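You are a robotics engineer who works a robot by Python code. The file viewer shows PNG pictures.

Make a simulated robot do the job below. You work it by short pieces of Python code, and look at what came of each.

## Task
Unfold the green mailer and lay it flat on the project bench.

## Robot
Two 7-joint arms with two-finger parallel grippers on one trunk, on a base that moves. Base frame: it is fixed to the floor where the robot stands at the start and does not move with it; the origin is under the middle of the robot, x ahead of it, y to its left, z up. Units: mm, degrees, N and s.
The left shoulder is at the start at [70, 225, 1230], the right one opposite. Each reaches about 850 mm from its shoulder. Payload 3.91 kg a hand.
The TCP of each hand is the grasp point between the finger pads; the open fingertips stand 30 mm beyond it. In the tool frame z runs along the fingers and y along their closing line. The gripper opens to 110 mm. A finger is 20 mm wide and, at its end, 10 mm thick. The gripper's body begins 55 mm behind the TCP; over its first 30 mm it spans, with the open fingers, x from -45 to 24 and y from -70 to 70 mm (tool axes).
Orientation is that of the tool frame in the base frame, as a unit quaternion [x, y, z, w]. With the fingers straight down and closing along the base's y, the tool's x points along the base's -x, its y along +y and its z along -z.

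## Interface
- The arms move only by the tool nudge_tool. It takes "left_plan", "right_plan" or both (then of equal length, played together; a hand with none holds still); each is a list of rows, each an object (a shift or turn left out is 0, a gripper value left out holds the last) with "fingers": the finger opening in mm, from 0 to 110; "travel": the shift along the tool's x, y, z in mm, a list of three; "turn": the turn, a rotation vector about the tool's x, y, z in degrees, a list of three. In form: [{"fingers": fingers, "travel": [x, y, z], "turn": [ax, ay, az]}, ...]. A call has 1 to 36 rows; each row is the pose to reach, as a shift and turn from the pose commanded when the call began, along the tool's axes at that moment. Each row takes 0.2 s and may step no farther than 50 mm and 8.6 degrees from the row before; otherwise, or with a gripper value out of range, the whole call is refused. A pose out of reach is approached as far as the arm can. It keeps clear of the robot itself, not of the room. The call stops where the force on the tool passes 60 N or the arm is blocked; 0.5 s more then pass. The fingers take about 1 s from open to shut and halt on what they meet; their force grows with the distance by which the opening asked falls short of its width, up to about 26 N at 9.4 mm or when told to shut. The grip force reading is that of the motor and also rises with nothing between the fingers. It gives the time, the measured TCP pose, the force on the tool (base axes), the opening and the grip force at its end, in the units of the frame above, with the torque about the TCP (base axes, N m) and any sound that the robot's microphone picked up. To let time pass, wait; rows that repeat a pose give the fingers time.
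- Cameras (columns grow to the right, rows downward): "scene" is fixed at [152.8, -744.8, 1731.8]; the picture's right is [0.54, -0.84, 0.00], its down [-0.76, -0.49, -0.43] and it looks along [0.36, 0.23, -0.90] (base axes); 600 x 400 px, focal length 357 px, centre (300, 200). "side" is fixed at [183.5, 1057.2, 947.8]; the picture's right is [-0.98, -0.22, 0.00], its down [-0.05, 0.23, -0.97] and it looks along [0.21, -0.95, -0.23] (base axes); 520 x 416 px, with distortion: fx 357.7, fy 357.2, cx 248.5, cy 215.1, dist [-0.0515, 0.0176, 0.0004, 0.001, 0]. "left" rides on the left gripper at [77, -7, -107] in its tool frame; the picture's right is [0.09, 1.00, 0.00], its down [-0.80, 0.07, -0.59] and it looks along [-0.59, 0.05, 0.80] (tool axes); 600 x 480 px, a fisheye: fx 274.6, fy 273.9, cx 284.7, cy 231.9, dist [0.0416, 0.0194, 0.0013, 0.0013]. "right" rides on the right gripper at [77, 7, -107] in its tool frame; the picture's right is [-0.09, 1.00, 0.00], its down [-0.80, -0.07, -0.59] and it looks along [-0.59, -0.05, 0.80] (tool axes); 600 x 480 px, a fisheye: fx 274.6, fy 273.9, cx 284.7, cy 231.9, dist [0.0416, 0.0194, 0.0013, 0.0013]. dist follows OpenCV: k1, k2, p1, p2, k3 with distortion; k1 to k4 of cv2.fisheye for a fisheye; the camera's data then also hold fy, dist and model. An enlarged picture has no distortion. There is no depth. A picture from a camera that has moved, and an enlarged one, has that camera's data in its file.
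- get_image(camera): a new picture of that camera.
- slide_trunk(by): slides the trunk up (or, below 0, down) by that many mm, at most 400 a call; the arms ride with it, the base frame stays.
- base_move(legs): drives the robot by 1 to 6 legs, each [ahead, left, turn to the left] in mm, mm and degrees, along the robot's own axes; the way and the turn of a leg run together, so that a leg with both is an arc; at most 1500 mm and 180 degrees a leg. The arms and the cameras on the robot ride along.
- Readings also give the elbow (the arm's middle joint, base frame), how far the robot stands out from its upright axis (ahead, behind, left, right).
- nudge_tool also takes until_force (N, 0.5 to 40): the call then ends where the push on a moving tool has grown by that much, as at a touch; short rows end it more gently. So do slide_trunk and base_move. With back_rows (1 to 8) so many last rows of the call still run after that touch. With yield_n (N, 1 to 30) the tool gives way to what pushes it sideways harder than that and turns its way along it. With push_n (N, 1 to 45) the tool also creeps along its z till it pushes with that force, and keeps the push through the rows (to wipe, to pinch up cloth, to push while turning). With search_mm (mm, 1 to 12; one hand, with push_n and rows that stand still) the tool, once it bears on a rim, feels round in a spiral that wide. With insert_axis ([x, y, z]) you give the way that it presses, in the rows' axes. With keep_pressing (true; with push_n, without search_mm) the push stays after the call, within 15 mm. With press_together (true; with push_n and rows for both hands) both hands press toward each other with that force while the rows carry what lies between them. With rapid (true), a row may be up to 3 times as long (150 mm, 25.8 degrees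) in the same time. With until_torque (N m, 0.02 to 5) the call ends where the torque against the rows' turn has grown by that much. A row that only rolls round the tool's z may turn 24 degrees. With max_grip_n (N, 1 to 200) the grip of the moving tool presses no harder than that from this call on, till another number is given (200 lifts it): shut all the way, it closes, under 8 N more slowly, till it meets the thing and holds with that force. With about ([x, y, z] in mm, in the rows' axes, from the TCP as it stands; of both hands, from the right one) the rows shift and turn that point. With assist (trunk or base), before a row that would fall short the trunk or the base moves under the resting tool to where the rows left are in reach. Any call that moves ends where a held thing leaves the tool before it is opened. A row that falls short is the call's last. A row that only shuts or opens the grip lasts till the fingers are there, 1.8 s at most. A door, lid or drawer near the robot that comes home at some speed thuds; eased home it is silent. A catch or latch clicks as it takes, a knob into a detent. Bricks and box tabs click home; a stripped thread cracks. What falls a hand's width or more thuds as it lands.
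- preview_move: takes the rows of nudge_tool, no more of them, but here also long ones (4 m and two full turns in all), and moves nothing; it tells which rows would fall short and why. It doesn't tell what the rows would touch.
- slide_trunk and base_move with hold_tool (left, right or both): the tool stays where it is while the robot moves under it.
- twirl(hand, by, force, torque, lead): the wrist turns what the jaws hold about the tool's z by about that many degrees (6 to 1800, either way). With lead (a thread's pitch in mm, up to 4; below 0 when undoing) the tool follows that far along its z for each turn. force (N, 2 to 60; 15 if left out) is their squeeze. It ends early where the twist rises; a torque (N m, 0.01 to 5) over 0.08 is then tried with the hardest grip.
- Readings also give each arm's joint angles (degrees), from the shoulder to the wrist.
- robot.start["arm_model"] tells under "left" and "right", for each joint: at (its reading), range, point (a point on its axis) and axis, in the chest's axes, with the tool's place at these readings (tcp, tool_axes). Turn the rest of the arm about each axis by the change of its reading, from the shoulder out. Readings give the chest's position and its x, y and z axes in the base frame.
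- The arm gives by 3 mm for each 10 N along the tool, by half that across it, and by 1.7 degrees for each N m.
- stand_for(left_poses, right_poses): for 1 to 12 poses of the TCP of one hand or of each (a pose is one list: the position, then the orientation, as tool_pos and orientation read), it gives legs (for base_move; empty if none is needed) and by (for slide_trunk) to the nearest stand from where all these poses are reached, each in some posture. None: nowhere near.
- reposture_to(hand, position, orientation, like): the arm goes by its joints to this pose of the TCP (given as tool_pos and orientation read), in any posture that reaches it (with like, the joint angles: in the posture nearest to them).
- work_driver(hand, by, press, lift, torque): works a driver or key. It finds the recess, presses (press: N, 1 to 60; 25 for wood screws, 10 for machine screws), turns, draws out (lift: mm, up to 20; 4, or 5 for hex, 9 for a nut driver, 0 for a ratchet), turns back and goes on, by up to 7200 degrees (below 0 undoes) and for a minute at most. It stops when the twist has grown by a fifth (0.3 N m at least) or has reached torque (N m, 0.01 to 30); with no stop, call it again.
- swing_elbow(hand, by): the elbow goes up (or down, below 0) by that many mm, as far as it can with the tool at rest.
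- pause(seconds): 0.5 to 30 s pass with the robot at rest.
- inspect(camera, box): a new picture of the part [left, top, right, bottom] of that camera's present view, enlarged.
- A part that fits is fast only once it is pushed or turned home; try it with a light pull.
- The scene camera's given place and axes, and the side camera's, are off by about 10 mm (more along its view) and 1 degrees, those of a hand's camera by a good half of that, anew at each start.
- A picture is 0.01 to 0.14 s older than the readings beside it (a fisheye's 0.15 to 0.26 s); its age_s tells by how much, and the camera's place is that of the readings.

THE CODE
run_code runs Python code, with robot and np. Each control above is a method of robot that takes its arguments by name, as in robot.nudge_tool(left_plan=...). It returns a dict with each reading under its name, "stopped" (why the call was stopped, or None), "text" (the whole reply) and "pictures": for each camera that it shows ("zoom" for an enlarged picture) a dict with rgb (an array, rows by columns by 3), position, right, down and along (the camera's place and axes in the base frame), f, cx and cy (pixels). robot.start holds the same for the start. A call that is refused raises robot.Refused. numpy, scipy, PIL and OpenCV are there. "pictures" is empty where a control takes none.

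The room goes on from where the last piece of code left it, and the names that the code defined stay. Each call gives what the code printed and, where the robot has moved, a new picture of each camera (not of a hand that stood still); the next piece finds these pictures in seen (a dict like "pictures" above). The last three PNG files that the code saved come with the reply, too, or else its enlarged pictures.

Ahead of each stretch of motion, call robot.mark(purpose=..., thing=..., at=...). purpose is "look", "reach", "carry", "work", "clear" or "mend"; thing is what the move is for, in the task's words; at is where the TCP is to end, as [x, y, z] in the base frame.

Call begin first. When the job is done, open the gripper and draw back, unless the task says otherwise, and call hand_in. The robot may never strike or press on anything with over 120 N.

Request:
begin()

```text
The code runs in /workdir/runs/start0.
clock: 0.0
left_tool_pos: [437.2, -48.9, 1171.8]
left_orientation: [0.002, 1.0, 0.0, 0.002]
left_force: [1.4, -0.4, 0.5]
left_moment: [0.02, -0.01, 0.02]
left_opening: 109.6
left_grasp_force: 0.0
left_joint angles: [149.1, -6.4, -128.6, 88.3, -43.4, 60.3, -170.6]
left_elbow: [235.1, 177.3, 1477.3]
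right_tool_pos: [279.5, -413.0, 1135.5]
right_orientation: [0.002, 1.0, -0.001, 0.0]
right_force: [0.0, -0.4, -0.2]
right_moment: [0.0, -0.04, 0.04]
right_opening: 109.8
right_grasp_force: 0.1
right_joint angles: [28.0, 127.2, -15.7, 126.9, -82.7, 36.2, 114.9]
right_elbow: [3.2, -469.4, 1394.9]
trunk travel left (down, up): [-725.0, 215.0]
robot x, y, heading: [-3.0, 3.7, -0.1]
stands out: [482.0, 268.0, 295.0, 535.0]
chest position: [-13.4, 8.8, 1233.9]
chest axes: [[0.9999, -0.0005, 0.0108], [0.0006, 1.0, -0.0075], [-0.0108, 0.0075, 0.9999]]
at 0 s; pictures: scene, right, left, side
```

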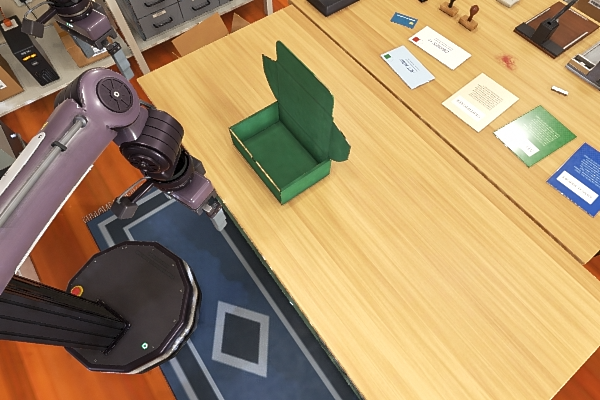

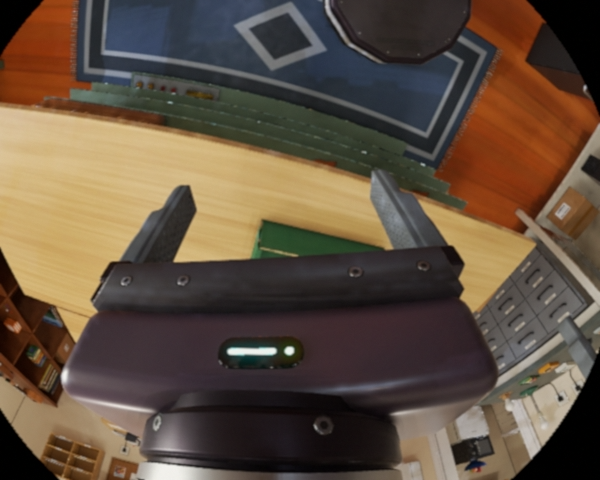

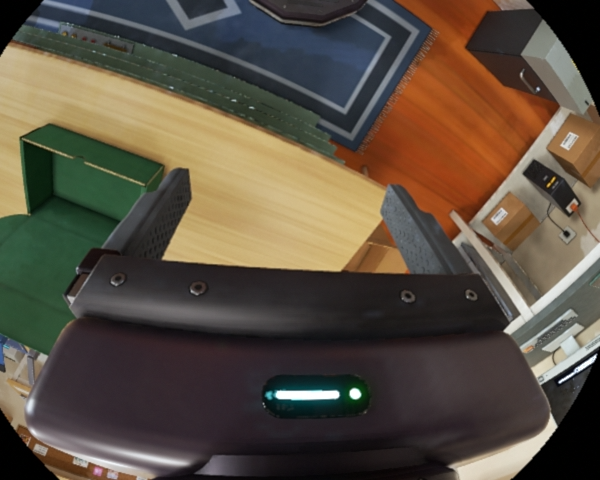

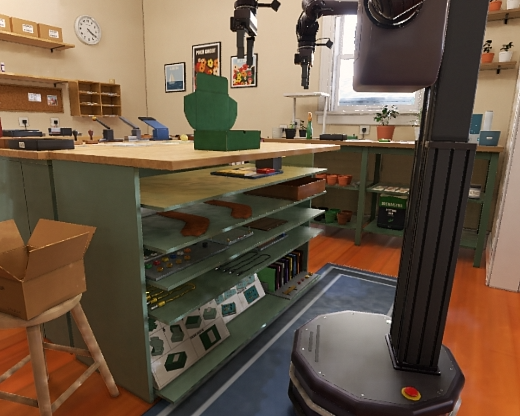

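```python
import os
print(os.getcwd())
print(robot.start.keys())
for k,v in robot.start['pictures'].items():
    print(k,{a:(b if a!='rgb' else b.shape) for a,b in v.items()})
r=robot.inspect(camera='scene',box=[210,30,370,220])
r2=robot.inspect(camera='side',box=[160,60,290,170])
r3=robot.inspect(camera='left',box=[0,100,200,360])
print(r['text'])
print(robot.start['arm_model'])
```

```text
/workdir/runs/start0
dict_keys(['stopped', 'text', 'clock', 'left_tool_pos', 'left_orientation', 'left_force', 'left_moment', 'left_opening', 'left_grasp_force', 'left_joint angles', 'left_elbow', 'right_tool_pos', 'right_orientation', 'right_force', 'right_moment', 'right_opening', 'right_grasp_force', 'right_joint angles', 'right_elbow', 'trunk travel left (down, up)', 'robot x, y, heading', 'stands out', 'chest position', 'chest axes', 'pictures', 'arm_model'])
scene {'position': array([ 152.8, -744.8, 1731.8]), 'right': array([ 0.5405, -0.8413,  0.    ]), 'down': array([-0.7584, -0.4872, -0.4329]), 'along': array([ 0.3642,  0.234 , -0.9015]), 'f': 357.1, 'cx': 300.0, 'cy': 200.0, 'age_s': 0.097, 'rgb': (400, 600, 3)}
right {'position': array([ 202. , -405.5, 1240.5]), 'right': array([ 0.0911,  0.9958, -0.0023]), 'down': array([ 0.7996, -0.0718,  0.5962]), 'along': array([ 0.5936, -0.0562, -0.8028]), 'f': 274.6, 'cx': 284.7, 'cy': 231.9, 'fy': 273.9, 'dist': array([0.0416, 0.0194, 0.0013, 0.0013]), 'model': 'fisheye', 'age_s': 0.17, 'rgb': (480, 600, 3)}
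left {'position': array([ 358.3,  -53.7, 1277.1]), 'right': array([-8.440e-02,  9.964e-01,  2.000e-04]), 'down': array([0.7991, 0.0675, 0.5974]), 'along': array([ 0.5952,  0.0506, -0.802 ]), 'f': 274.6, 'cx': 284.7, 'cy': 231.9, 'fy': 273.9, 'dist': array([0.0416, 0.0194, 0.0013, 0.0013]), 'model': 'fisheye', 'age_s': 0.225, 'rgb': (480, 600, 3)}
side {'position': array([ 183.5, 1057.2,  947.8]), 'right': array([-0.9753, -0.2208,  0.    ]), 'down': array([-0.0514,  0.227 , -0.9725]), 'along': array([ 0.2147, -0.9485, -0.2328]), 'f': 357.7, 'cx': 248.5, 'cy': 215.1, 'fy': 357.2, 'dist': array([-0.0515,  0.0176,  0.0004,  0.001 ,  0.    ]), 'model': 'radial', 'age_s': 0.034, 'rgb': (416, 520, 3)}
2.11 times; it has an f, cx and cy of its own
{'left': {'at': [149.12, -6.37, -128.65, 88.34, -43.39, 60.27, -170.64], 'range': [[-66.0, 170.0], [-23.0, 147.0], [-147.0, 147.0], [2.0, 144.0], [-84.0, 84.0], [-115.0, 115.0], [-172.0, 172.0]], 'point': [[83.2, 145.8, -3.8], [83.2, 215.8, -3.3], [129.9, 205.2, 72.9], [248.7, 165.1, 242.6], [401.9, -58.0, 151.1], [465.4, -68.2, 112.6], [464.4, -67.4, 57.6]], 'axis': [[-0.0001, -1.0, -0.0075], [-0.8527, -0.0038, 0.5224], [-0.5192, 0.1173, -0.8466], [0.7022, 0.6232, -0.3443], [-0.5049, 0.0949, -0.858], [0.1655, 0.9861, 0.0117], [0.0183, -0.0149, 0.9997]], 'slides': [False, False, False, False, False, False, False], 'tcp': [461.9, -65.4, -77.4], 'tool_axes': [[-0.9998, 0.0027, 0.0183], [0.003, 0.9999, 0.0149], [-0.0183, 0.0149, -0.9997]]}, 'right': {'at': [28.01, 127.21, -15.73, 126.86, -82.67, 36.23, 114.86], 'range': [[-66.0, 170.0], [-23.0, 147.0], [-147.0, 147.0], [2.0, 144.0], [-84.0, 84.0], [-115.0, 115.0], [-172.0, 172.0]], 'point': [[83.2, -164.2, -6.1], [83.2, -234.2, -6.6], [58.1, -306.2, 41.1], [18.8, -477.6, 157.6], [290.9, -393.4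, 135.4], [308.1, -432.9, 74.0], [306.9, -432.3, 19.0]], 'axis': [[-0.0001, -1.0, -0.0075], [-0.8879, 0.0035, -0.4601], [-0.2783, -0.8005, 0.5309], [-0.1121, 0.576, 0.8097], [0.3495, -0.7399, 0.5747], [0.9083, 0.4181, -0.0141], [-0.0212, 0.0122, -0.9997]], 'slides': [False, False, False, False, False, False, False], 'tcp': [304.1, -430.6, -115.9], 'tool_axes': [[-0.9998, 0.0025, 0.0212], [0.0028, 0.9999, 0.0122], [-0.0212, 0.0122, -0.9997]]}}
at 0 s; pictures: 002_zoom.png, 003_zoom.png, 004_zoom.png
```

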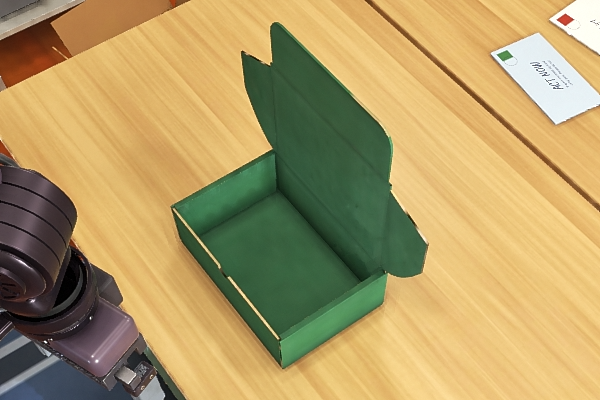

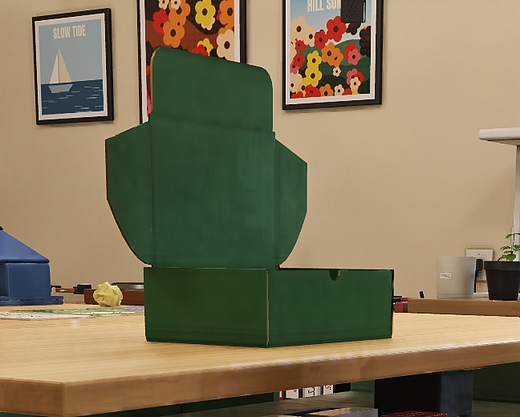

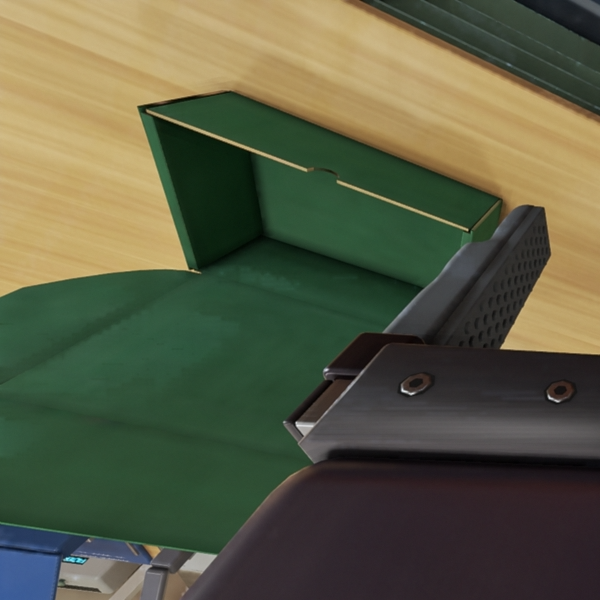

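```python
r=robot.inspect(camera='side',box=[140,265,275,400])
r2=robot.inspect(camera='scene',box=[220,100,345,210])
r3=robot.inspect(camera='left',box=[10,110,130,230])
```

```text
at 0 s; pictures: 005_zoom.png, 006_zoom.png, 007_zoom.png
```

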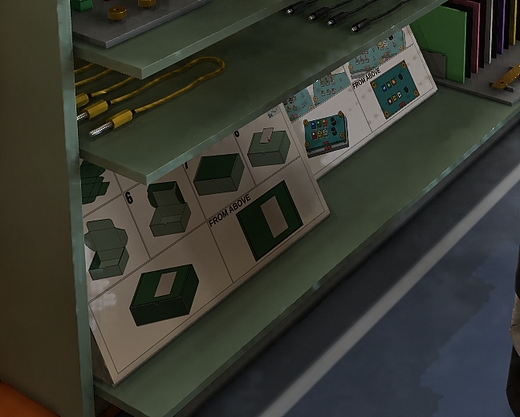

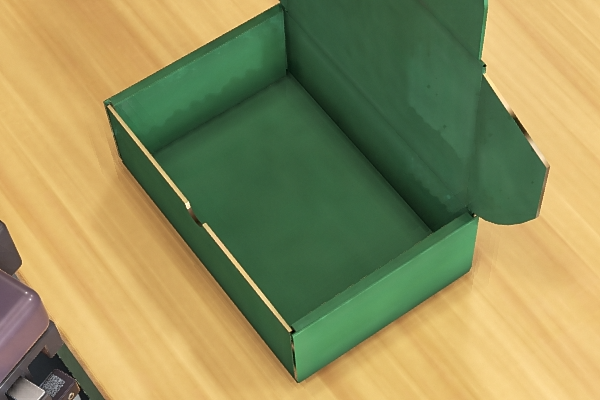

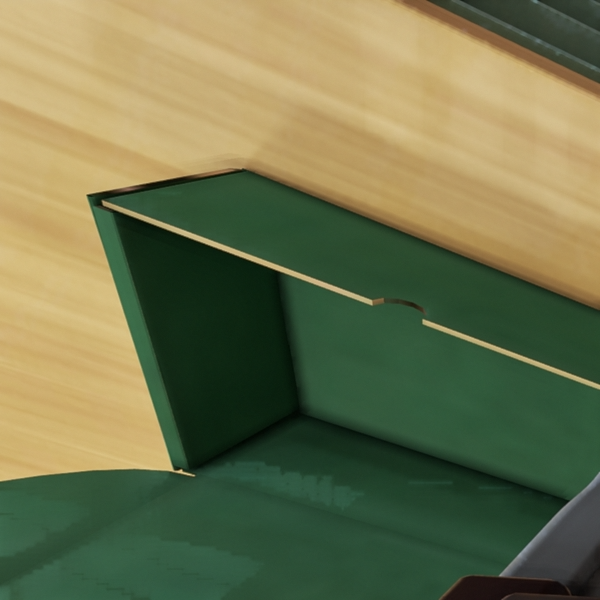

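```python
import cv2
from PIL import Image, ImageDraw
from scipy.spatial.transform import Rotation as Rot
np.set_printoptions(precision=1,suppress=True,linewidth=160)
def ray(p,u,v):
    f=p['f']; fy=p.get('fy',f)
    if p.get('model')=='fisheye':
        K=np.array([[f,0,p['cx']],[0,fy,p['cy']],[0,0,1.]])
        x,y=cv2.fisheye.undistortPoints(np.array([[[u,v]]],float),K,np.array(p['dist'],float))[0,0]
    elif p.get('model')=='radial':
        K=np.array([[f,0,p['cx']],[0,fy,p['cy']],[0,0,1.]])
        x,y=cv2.undistortPoints(np.array([[[u,v]]],float),K,np.array(p['dist'],float))[0,0]
    else:
        x,y=(u-p['cx'])/f,(v-p['cy'])/fy
    d=x*np.array(p['right'])+y*np.array(p['down'])+np.array(p['along'])
    return np.array(p['position'],float),d/np.linalg.norm(d)
def proj(p,P):
    P=np.atleast_2d(np.array(P,float))-p['position']
    c=np.stack([P@p['right'],P@p['down'],P@p['along']],1)
    f=p['f']; fy=p.get('fy',f)
    if p.get('model')=='fisheye':
        r=np.hypot(c[:,0],c[:,1]); th=np.arctan2(r,c[:,2]); k=p['dist']
        td=th*(1+k[0]*th**2+k[1]*th**4+k[2]*th**6+k[3]*th**8)
        s=td/np.maximum(r,1e-9)
        return np.stack([f*c[:,0]*s+p['cx'],fy*c[:,1]*s+p['cy']],1)
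    if p.get('model')=='radial':
        K=np.array([[f,0,p['cx']],[0,fy,p['cy']],[0,0,1.]])
        return cv2.projectPoints(c,np.zeros(3),np.zeros(3),K,np.array(p['dist'],float))[0][:,0]
    return np.stack([f*c[:,0]/c[:,2]+p['cx'],fy*c[:,1]/c[:,2]+p['cy']],1)
def onz(p,u,v,z):
    o,d=ray(p,u,v); return o+d*(z-o[2])/d[2]
def tri(obs):
    A=np.zeros((3,3));b=np.zeros(3);rs=[]
    for p,u,v in obs:
        o,d=ray(p,u,v);M=np.eye(3)-np.outer(d,d);A+=M;b+=M@o;rs.append((o,d))
    X=np.linalg.solve(A,b)
    return X,[round(float(np.linalg.norm(np.cross(X-o,d))),1) for o,d in rs]
def zoom(cam,box):
    return robot.inspect(camera=cam,box=list(box))['pictures']['zoom']
def save(p,name,scale=1,pts=None,lines=None):
    im=Image.fromarray(np.array(p['rgb']).astype(np.uint8))
    if scale!=1: im=im.resize((int(im.width*scale),int(im.height*scale)),Image.BICUBIC)
    d=ImageDraw.Draw(im)
    if pts is not None:
        for u,v in proj(p,pts):
            u=(u+.5)*scale-.5;v=(v+.5)*scale-.5
            d.ellipse([u-2,v-2,u+2,v+2],outline=(255,0,0))
    if lines is not None:
        for L in lines:
            L=np.array(L,float)
            Q=np.concatenate([np.linspace(L[i],L[i+1],8) for i in range(len(L)-1)])
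            uv=(proj(p,Q)+.5)*scale-.5
            d.line([tuple(x) for x in uv],fill=(255,0,255),width=1)
    im.save(name)
Zs=zoom('scene',[210,30,370,220]); Zd=zoom('side',[160,60,290,170]); Zl=zoom('left',[0,100,200,360]); Zr=zoom('right',[230,190,400,280])
S0=robot.start['pictures']
for z in (Zs,Zd,Zl,Zr): print({a:(b if a!='rgb' else b.shape) for a,b in z.items()})
save(Zs,'a.png',2);save(Zd,'b.png',2);save(Zr,'c.png',2)
```

```text
{'position': array([ 152.8, -744.8, 1731.8]), 'right': array([ 0.5, -0.8,  0. ]), 'down': array([-0.8, -0.5, -0.4]), 'along': array([ 0.4,  0.2, -0.9]), 'f': 751.8, 'cx': 321.1, 'cy': 357.9, 'age_s': 0.097, 'rgb': (400, 600, 3)}
{'position': array([ 183.5, 1057.2,  947.8]), 'right': array([-1. , -0.2,  0. ]), 'down': array([-0.1,  0.2, -1. ]), 'along': array([ 0.2, -0.9, -0.2]), 'f': 1331.5, 'cx': 349.0, 'cy': 585.6, 'age_s': 0.034, 'rgb': (417, 520, 3)}
{'position': array([ 358.3,  -53.7, 1277.1]), 'right': array([-0.1,  1. ,  0. ]), 'down': array([0.8, 0.1, 0.6]), 'along': array([ 0.6,  0.1, -0.8]), 'f': 403.6, 'cx': 692.4, 'cy': 305.1, 'age_s': 0.225, 'rgb': (600, 600, 3)}
{'position': array([ 202. , -405.5, 1240.5]), 'right': array([ 0.1,  1. , -0. ]), 'down': array([ 0.8, -0.1,  0.6]), 'along': array([ 0.6, -0.1, -0.8]), 'f': 923.0, 'cx': 187.4, 'cy': 288.5, 'age_s': 0.17, 'rgb': (600, 600, 3)}
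at 0 s; pictures: a.png, b.png, c.png
```

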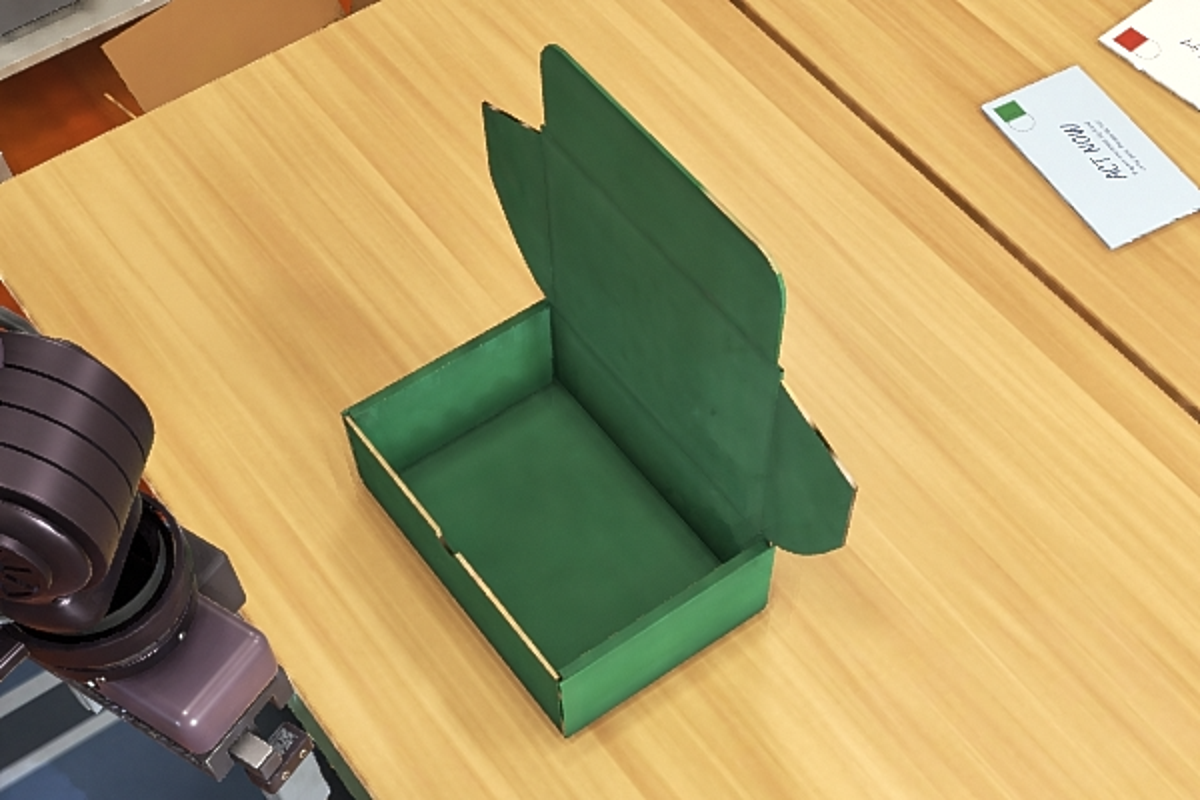

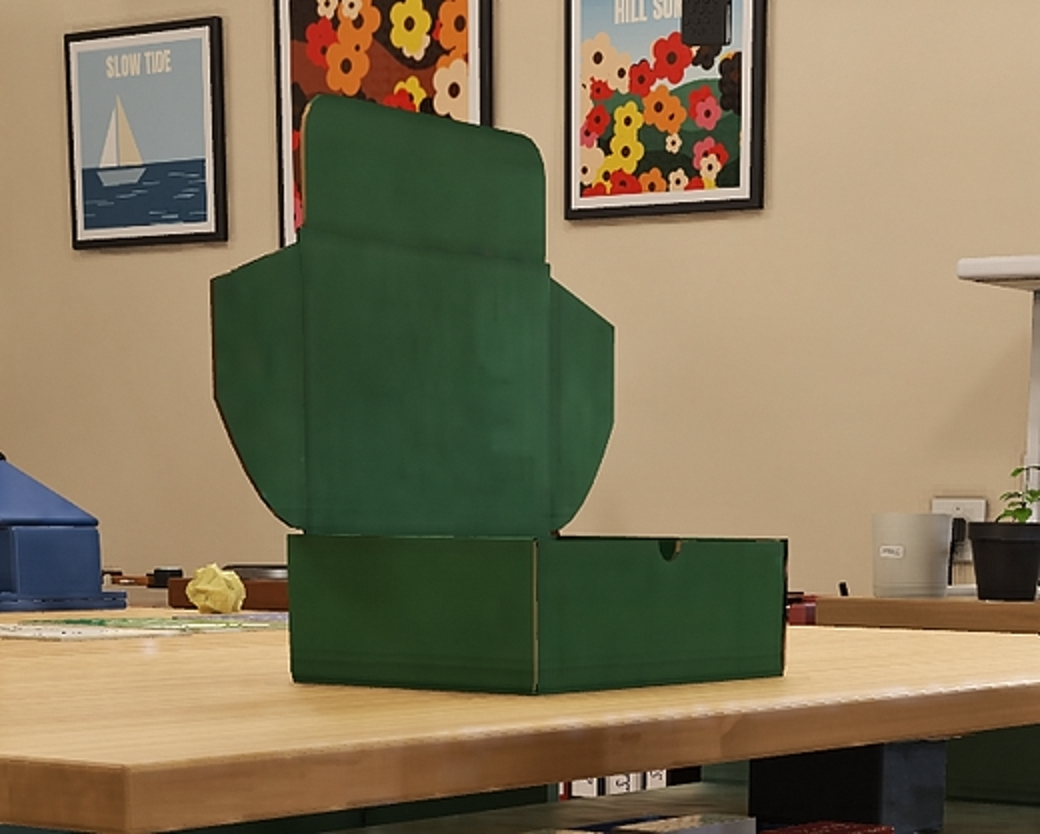

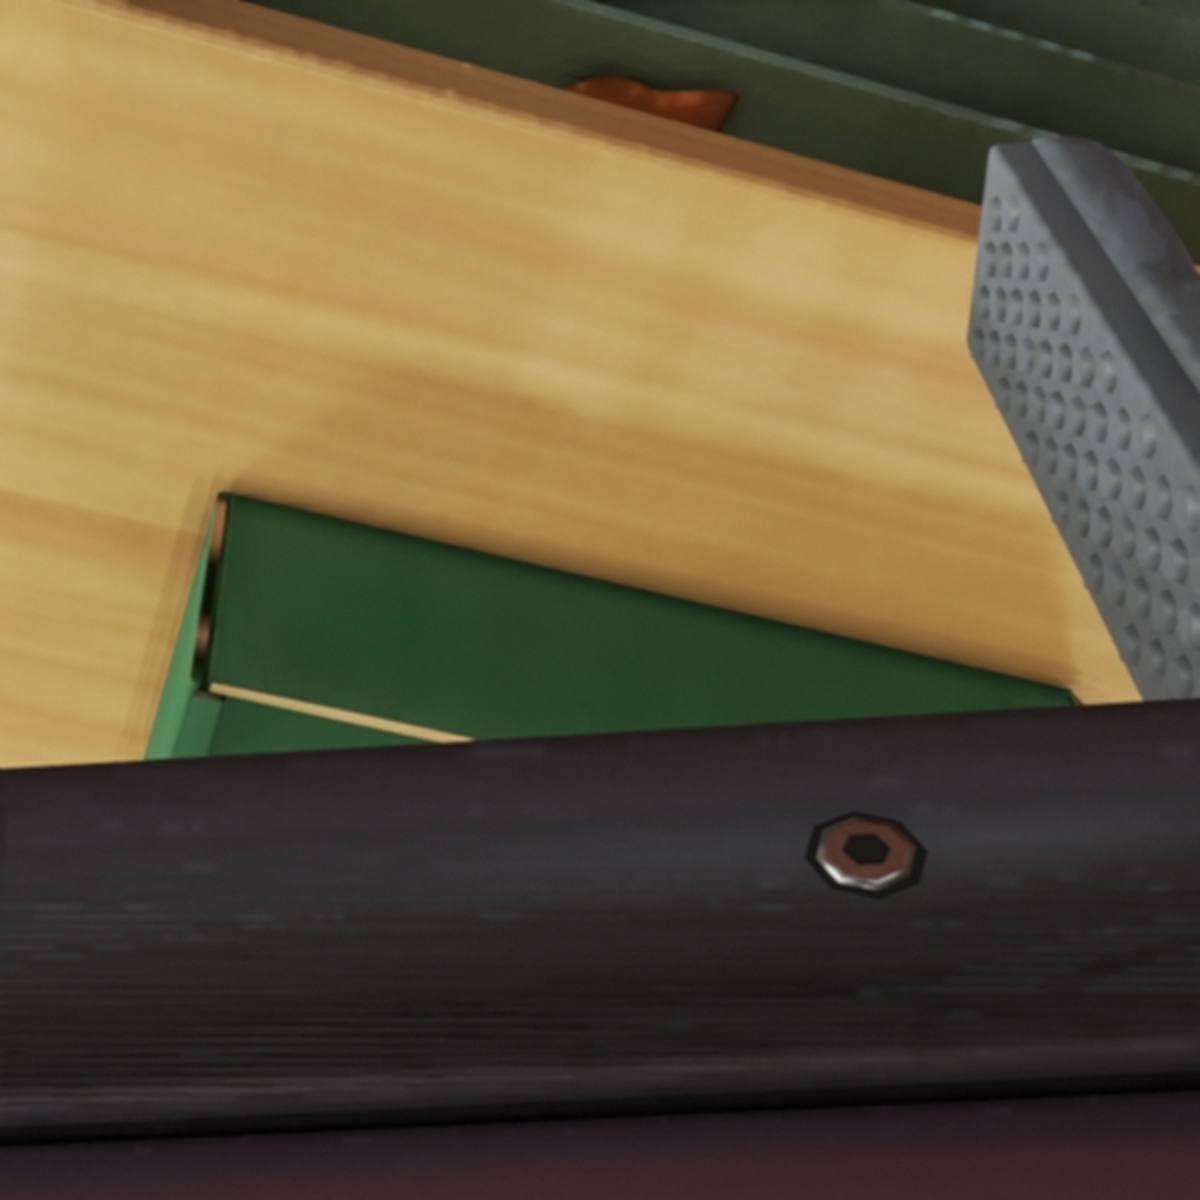

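```python
h=lambda u,v:((u+.5)/2-.5,(v+.5)/2-.5)
O={
'FRb':[(Zs,*h(567,737)),(Zd,*h(783,675)),(Zl,233,92),(Zr,*h(222,493))],
'FRt':[(Zs,*h(562,682)),(Zd,*h(787,539)),(Zl,139,106),(Zr,*h(194,685))],
'FLb':[(Zs,*h(361,482)),(Zd,*h(535,694)),(Zl,502,199),(Zr,*h(1072,690))],
'FLt':[(Zs,*h(342,413)),(Zd,*h(535,538)),(Zl,472,232)],
'BLt':[(Zs,*h(548,298)),(Zd,*h(288,535))],
'BRt':[(Zs,*h(773,545)),(Zl,190,270)],
'wingL':[(Zs,*h(484,102)),(Zd,*h(211,279))],
'wingR':[(Zs,*h(857,488)),(Zd,*h(614,327))],
'lidL':[(Zs,*h(541,130)),(Zd,*h(298,240))],
'lidR':[(Zs,*h(783,372)),(Zd,*h(550,264))],
'notch':[(Zs,*h(447,545)),(Zd,*h(669,540)),(Zl,323,176)],
}
for k,o in O.items():
    print(k,*tri(o))
    hands=[x for x in o if x[0] is Zl or x[0] is Zr]
    if len(hands)==2: print('   hands',*tri(hands))
    fx=[x for x in o if x[0] is Zs or x[0] is Zd]
    if len(fx)==2 and len(o)>2: print('   fixed',*tri(fx))
```

```text
FRb [ 466.7 -475.5  858.4] [9.4, 17.2, 7.3, 11.8]
   hands [ 456.6 -468.8  860.2] [2.5, 2.5]
   fixed [ 473.9 -484.9  865.1] [8.8, 8.8]
FRt [ 465.9 -476.4  934.7] [8.9, 16.5, 8.5, 11.7]
   hands [ 454.4 -469.2  937. ] [2.4, 2.4]
   fixed [ 473.3 -485.3  941.9] [7.8, 7.8]
FLb [ 551.2 -247.8  858.4] [6.7, 16.3, 7.0, 9.3]
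   hands [ 545.2 -246.4  852.8] [1.1, 1.1]
   fixed [ 557.7 -254.9  865.2] [8.3, 8.3]
FLt [ 554.1 -248.9  937. ] [6.2, 11.9, 9.7]
   fixed [ 557.6 -255.   941.9] [7.4, 7.4]
BLt [ 709.9 -312.2  941.9] [8.5, 8.5]
BRt [ 618.  -541.5  929.8] [2.6, 2.6]
wingL [ 727.6 -260.  1067. ] [7.2, 7.2]
wingR [ 603.9 -592.5 1066.7] [7.1, 7.1]
lidL [ 704.4 -320.2 1092. ] [6.0, 6.0]
lidR [ 626.5 -530.2 1097.6] [7.3, 7.3]
notch [ 511.6 -365.3  935.7] [6.5, 13.4, 10.0]
   fixed [ 515.1 -370.7  940.7] [8.7, 8.7]
at 0 s; pictures: none, as the robot has not moved
```

```python
def bright(p,name,g=0.55,scale=1.5):
    a=np.array(p['rgb']).astype(float)/255
    q=dict(p);q['rgb']=(255*np.clip(a**g,0,1)).astype(np.uint8)
    save(q,name,scale)
z1=zoom('left',[12,125,72,222]); bright(z1,'a.png')
z2=zoom('scene',[225,98,290,155]); bright(z2,'b.png',0.7,2)
z3=zoom('right',[245,212,290,262]); bright(z3,'c.png')
```

```text
at 0 s; pictures: a.png, b.png, c.png
```

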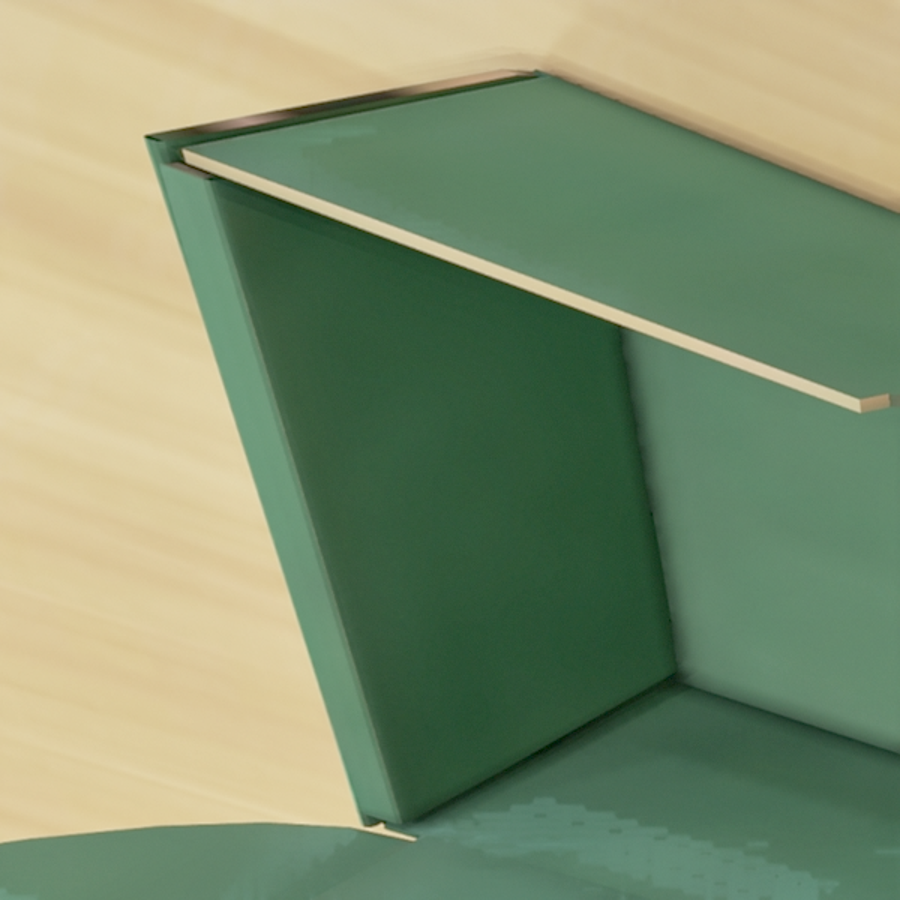

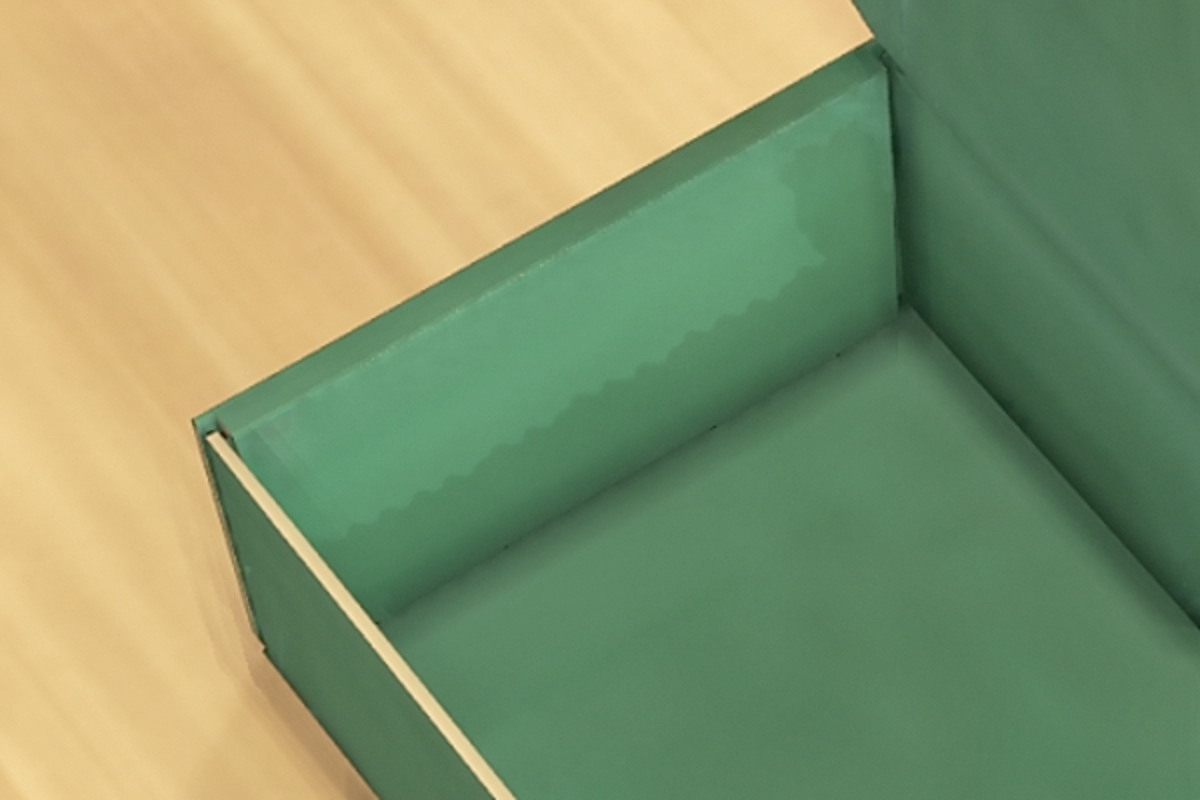

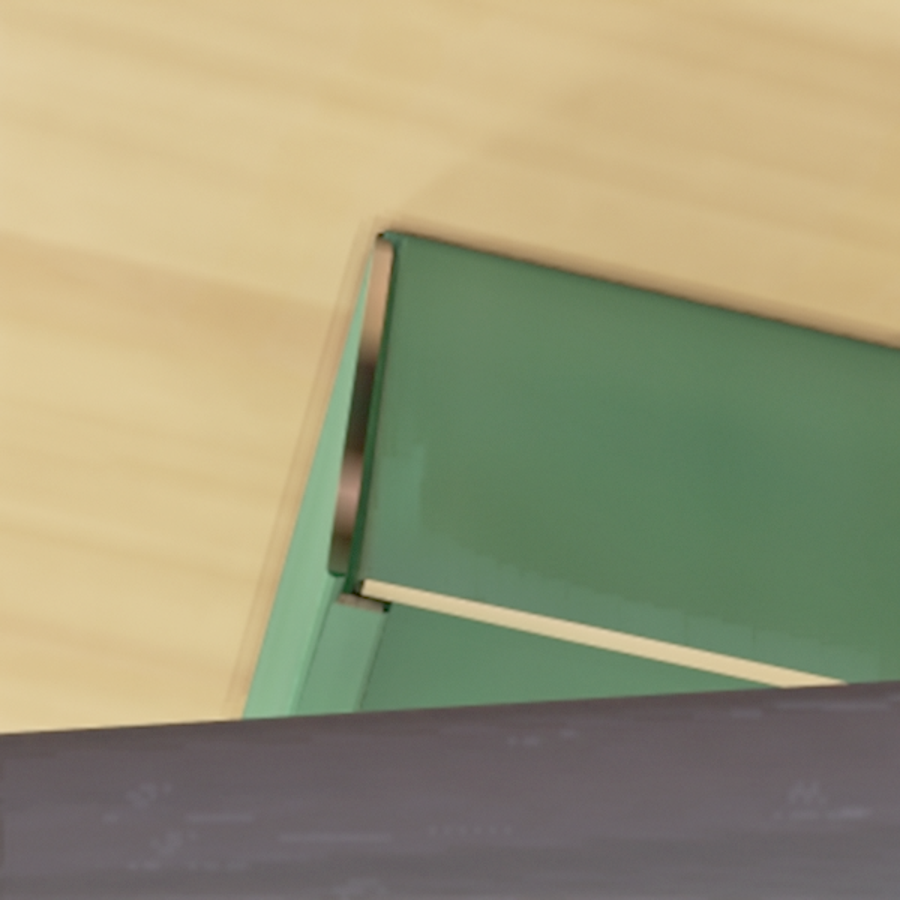

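```python
from scipy.optimize import least_squares
def adj(p,c):
    # c: 3 shift (camera axes), 3 rotation deg (camera axes)
    M=np.stack([p['right'],p['down'],p['along']],1)
    M2=M@Rot.from_rotvec(np.radians(c[3:6])).as_matrix()
    q=dict(p);q['position']=np.array(p['position'])+M@c[:3];q['right'],q['down'],q['along']=M2.T
    return q
def boxpts(b):
    x,y,z,psi,L,W,H=b
    R=Rot.from_euler('z',psi,degrees=True).as_matrix()
    loc={'FRb':(-W/2,-L/2,0),'FRt':(-W/2,-L/2,H),'FLb':(-W/2,L/2,0),'FLt':(-W/2,L/2,H),'BLt':(W/2,L/2,H),'BRt':(W/2,-L/2,H),'BRb':(W/2,-L/2,0),'BLb':(W/2,L/2,0),'notch':(-W/2+1.5,0,H)}
    return {k:R@np.array(v)+[x,y,z] for k,v in loc.items()}
O['BRb']=[(Zs,*h(767,606))];O['BLb']=[(Zd,*h(293,683))]
camid=lambda p:0 if p is Zs else 1 if p is Zd else 2 if p is Zl else 3
free=['wingL','wingR','lidL','lidR']
def res(x):
    b=x[:7];C=x[7:31].reshape(4,6);F=x[31:].reshape(-1,3)
    P=boxpts(b);P.update({k:F[i] for i,k in enumerate(free)})
    r=[]
    for k,o in O.items():
        for p,u,v in o:
            q=adj(p,C[camid(p)]);d=np.linalg.norm(P[k]-q['position'])
            r+=list((proj(q,P[k])[0]-[u,v])*d/p['f']/1.2)
    r+=list((C/np.array([[7,7,12,.7,.7,.7]]*2+[[3.5,3.5,3.5,.4,.4,.4]]*2)).ravel())
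    return np.array(r)
x0=np.r_[585,-390,857,-20,244,163,77,np.zeros(24),np.concatenate([tri(O[k])[0] for k in free])]
s=least_squares(res,x0);print(s.x[:7],s.cost);CAL=s.x[7:31].reshape(4,6);print(CAL);BX=s.x[:7].copy()
def setbox(x,y,z,psi):
    global B0,RB
    B0=np.array([x,y,z]);RB=Rot.from_euler('z',psi,degrees=True).as_matrix()
setbox(*BX[:4])
W2B=lambda P:(np.array(P,float)-B0)@RB
B2W=lambda P:np.array(P,float)@RB.T+B0
print(W2B(s.x[31:].reshape(-1,3)))
sc=adj(S0['scene'],CAL[0])
for n,(u,v) in dict(corner=(136,79),edge=(365,400),edge2=(262,255),seam1=(292,3),seam2=(585,265),env1=(380,56),env2=(413,90),env3=(478,133),env4=(442,103)).items():
    print(n,W2B(onz(sc,u,v,B0[2])))
print('robot',W2B([0,0,0]))
```

```text
[ 576.9 -384.4  858.3  -20.7  241.9  160.5   76.4] 22.904240458338563
[[-10.9   0.5  17.3   0.2  -0.4   0.2]
 [  3.7   5.9  -7.7  -0.3   0.6  -0.5]
 [ -3.    1.    4.7   0.2   0.2   0.1]
 [ -0.8   2.1  -5.6  -0.2   0.2  -0.2]]
[[  80.5  174.   200.6]
 [  79.4 -177.   200.2]
 [  79.9  109.8  225.5]
 [  79.4 -111.9  231. ]]
corner [-197.   524.2   -0. ]
edge [-201.  -592.9    0. ]
edge2 [-198.7 -202.5    0. ]
seam1 [418.8 520.2   0. ]
seam2 [ 418.4 -694.2    0. ]
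env1 [494.3 129.2   0. ]
env2 [477.6 -42.    0. ]
env3 [ 513. -274.    0.]
env4 [ 511.6 -132.6    0. ]
robot [-675.5  156.  -858.3]
at 0 s; pictures: none, as the robot has not moved
```

```python
ST=dict(robot.start)
def show(r):
    global ST
    ST.update({k:v for k,v in r.items() if k!='pictures'})
    print('t',r.get('clock'),'stopped:',r['stopped'])
    for hd in ('left','right'):
        if hd+'_tool_pos' in r:
            R=RB.T@Rot.from_quat(r[hd+'_orientation']).as_matrix()
            print(hd,'tcp',W2B(r[hd+'_tool_pos']),'tip',W2B(r[hd+'_tool_pos'])+30*R[:,2],'F',np.array(r[hd+'_force'])@RB,'M',np.round(np.array(r[hd+'_moment'])@RB,2).tolist(),'open',r[hd+'_opening'],r[hd+'_grasp_force'],'\n    q',r[hd+'_joint angles'],'elb',W2B(r[hd+'_elbow']))
    extra=[l for l in r['text'].split('\n') if not l.startswith(('left_','right_','clock','trunk travel','robot x','stands out','chest'))]
    print(extra)
tgt=B2W([-545,0,0])[:2]-np.array(ST['robot x, y, heading'][:2]);th=np.radians(BX[3])
V=np.array([[np.sin(th),-(1-np.cos(th))],[1-np.cos(th),np.sin(th)]])/th
a,l=np.linalg.solve(V,tgt);print(tgt,a,l)
robot.mark(purpose='reach',thing='green mailer',at=B2W([-108,-49,313]).round().tolist())
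r=robot.base_move(legs=[[float(a),float(l),float(BX[3])]]);show(r);print(r['text'])
```

```text
[  70.  -195.7] 104.52614663641064 -180.9767650346051
t 2.2 stopped: None
left tcp [-102.   -57.8  312.1] tip [-101.9  -57.7  282.1] F [-0.2 -0.8 -0.7] M [0.01, -0.01, -0.02] open 109.6 0.2 
    q [150.7, -3.5, -127.0, 92.5, -43.8, 58.5, -169.6] elb [-315.   187.1  626.7]
right tcp [-260.  -422.   274.3] tip [-260.  -422.   244.3] F [-0.   0.3 -0.1] M [0.01, -0.02, 0.02] open 109.8 0.1 
    q [32.3, 128.2, -16.9, 130.2, -83.2, 37.0, 116.1] elb [-550.9 -467.1  532.7]
[]
clock: 2.2
left_tool_pos: [461.1, -402.5, 1170.4]
left_orientation: [0.182, 0.983, 0.002, 0.002]
left_force: [-0.5, -0.7, -0.7]
left_moment: [0.01, -0.01, -0.02]
left_opening: 109.6
left_grasp_force: 0.2
left_joint angles: [150.7, -3.5, -127.0, 92.5, -43.8, 58.5, -169.6]
left_elbow: [348.2, -98.1, 1485.0]
right_tool_pos: [184.7, -687.5, 1132.6]
right_orientation: [0.183, 0.983, 0.0, -0.001]
right_force: [0.1, 0.3, -0.1]
right_moment: [0.0, -0.02, 0.02]
right_opening: 109.8
right_grasp_force: 0.1
right_joint angles: [32.3, 128.2, -16.9, 130.2, -83.2, 37.0, 116.1]
right_elbow: [-103.4, -627.0, 1391.0]
trunk travel left (down, up): [-725.0, 215.0]
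robot x, y, heading: [70.8, -194.4, -21.2]
stands out: [486.0, 265.0, 284.0, 548.0]
chest position: [72.0, -202.2, 1235.0]
chest axes: [[0.9344, -0.3562, -0.0028], [0.3562, 0.9344, 0.0034], [0.0015, -0.0042, 1.0]]
at 2 s; pictures: scene, right, left, side
```

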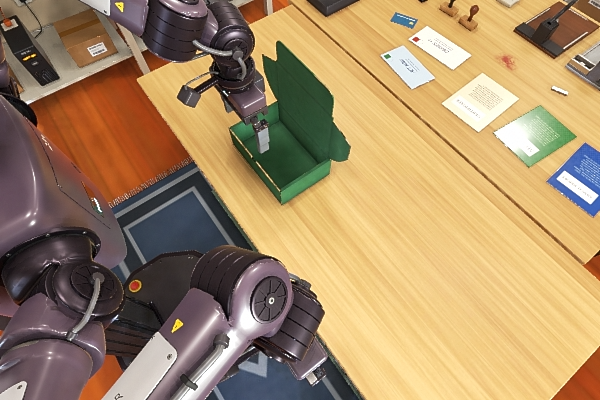

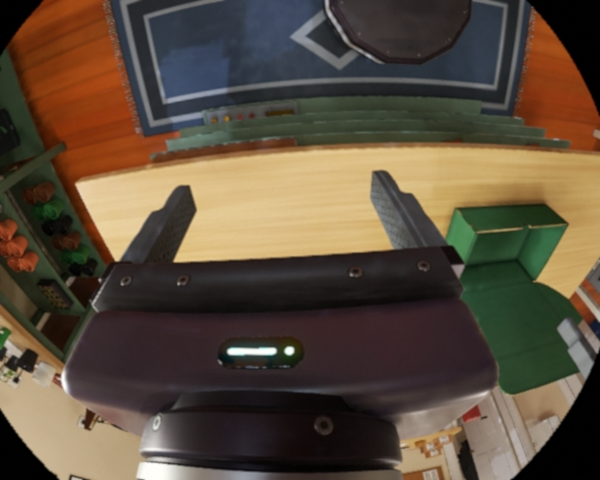

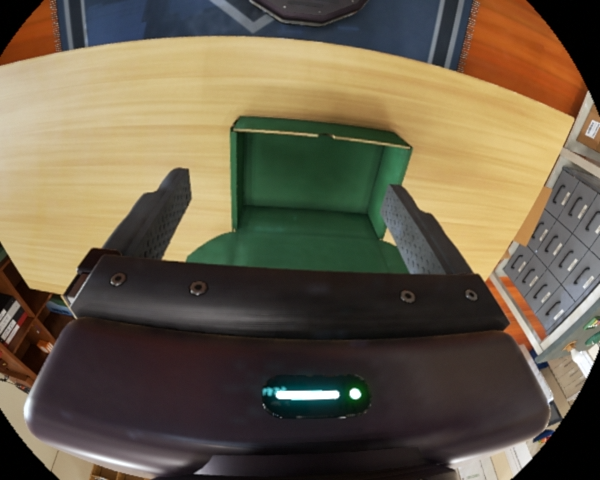

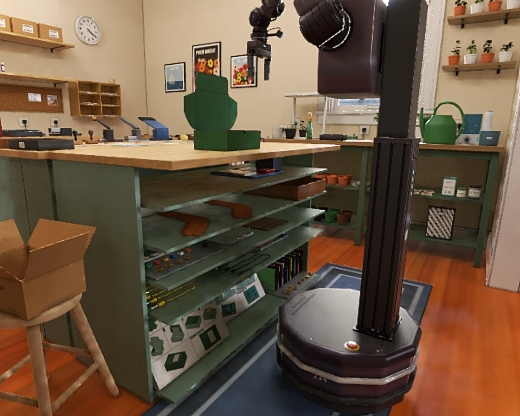

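```python
Zl2=zoom('left',[222,100,422,260]); Zr2=zoom('right',[435,190,585,300]); Zs2=zoom('scene',[170,20,330,180])
bright(Zl2,'a.png',0.7,2);bright(Zr2,'b.png',0.7,2);save(Zs2,'c.png',2)
```

```text
at 2 s; pictures: a.png, b.png, c.png
```

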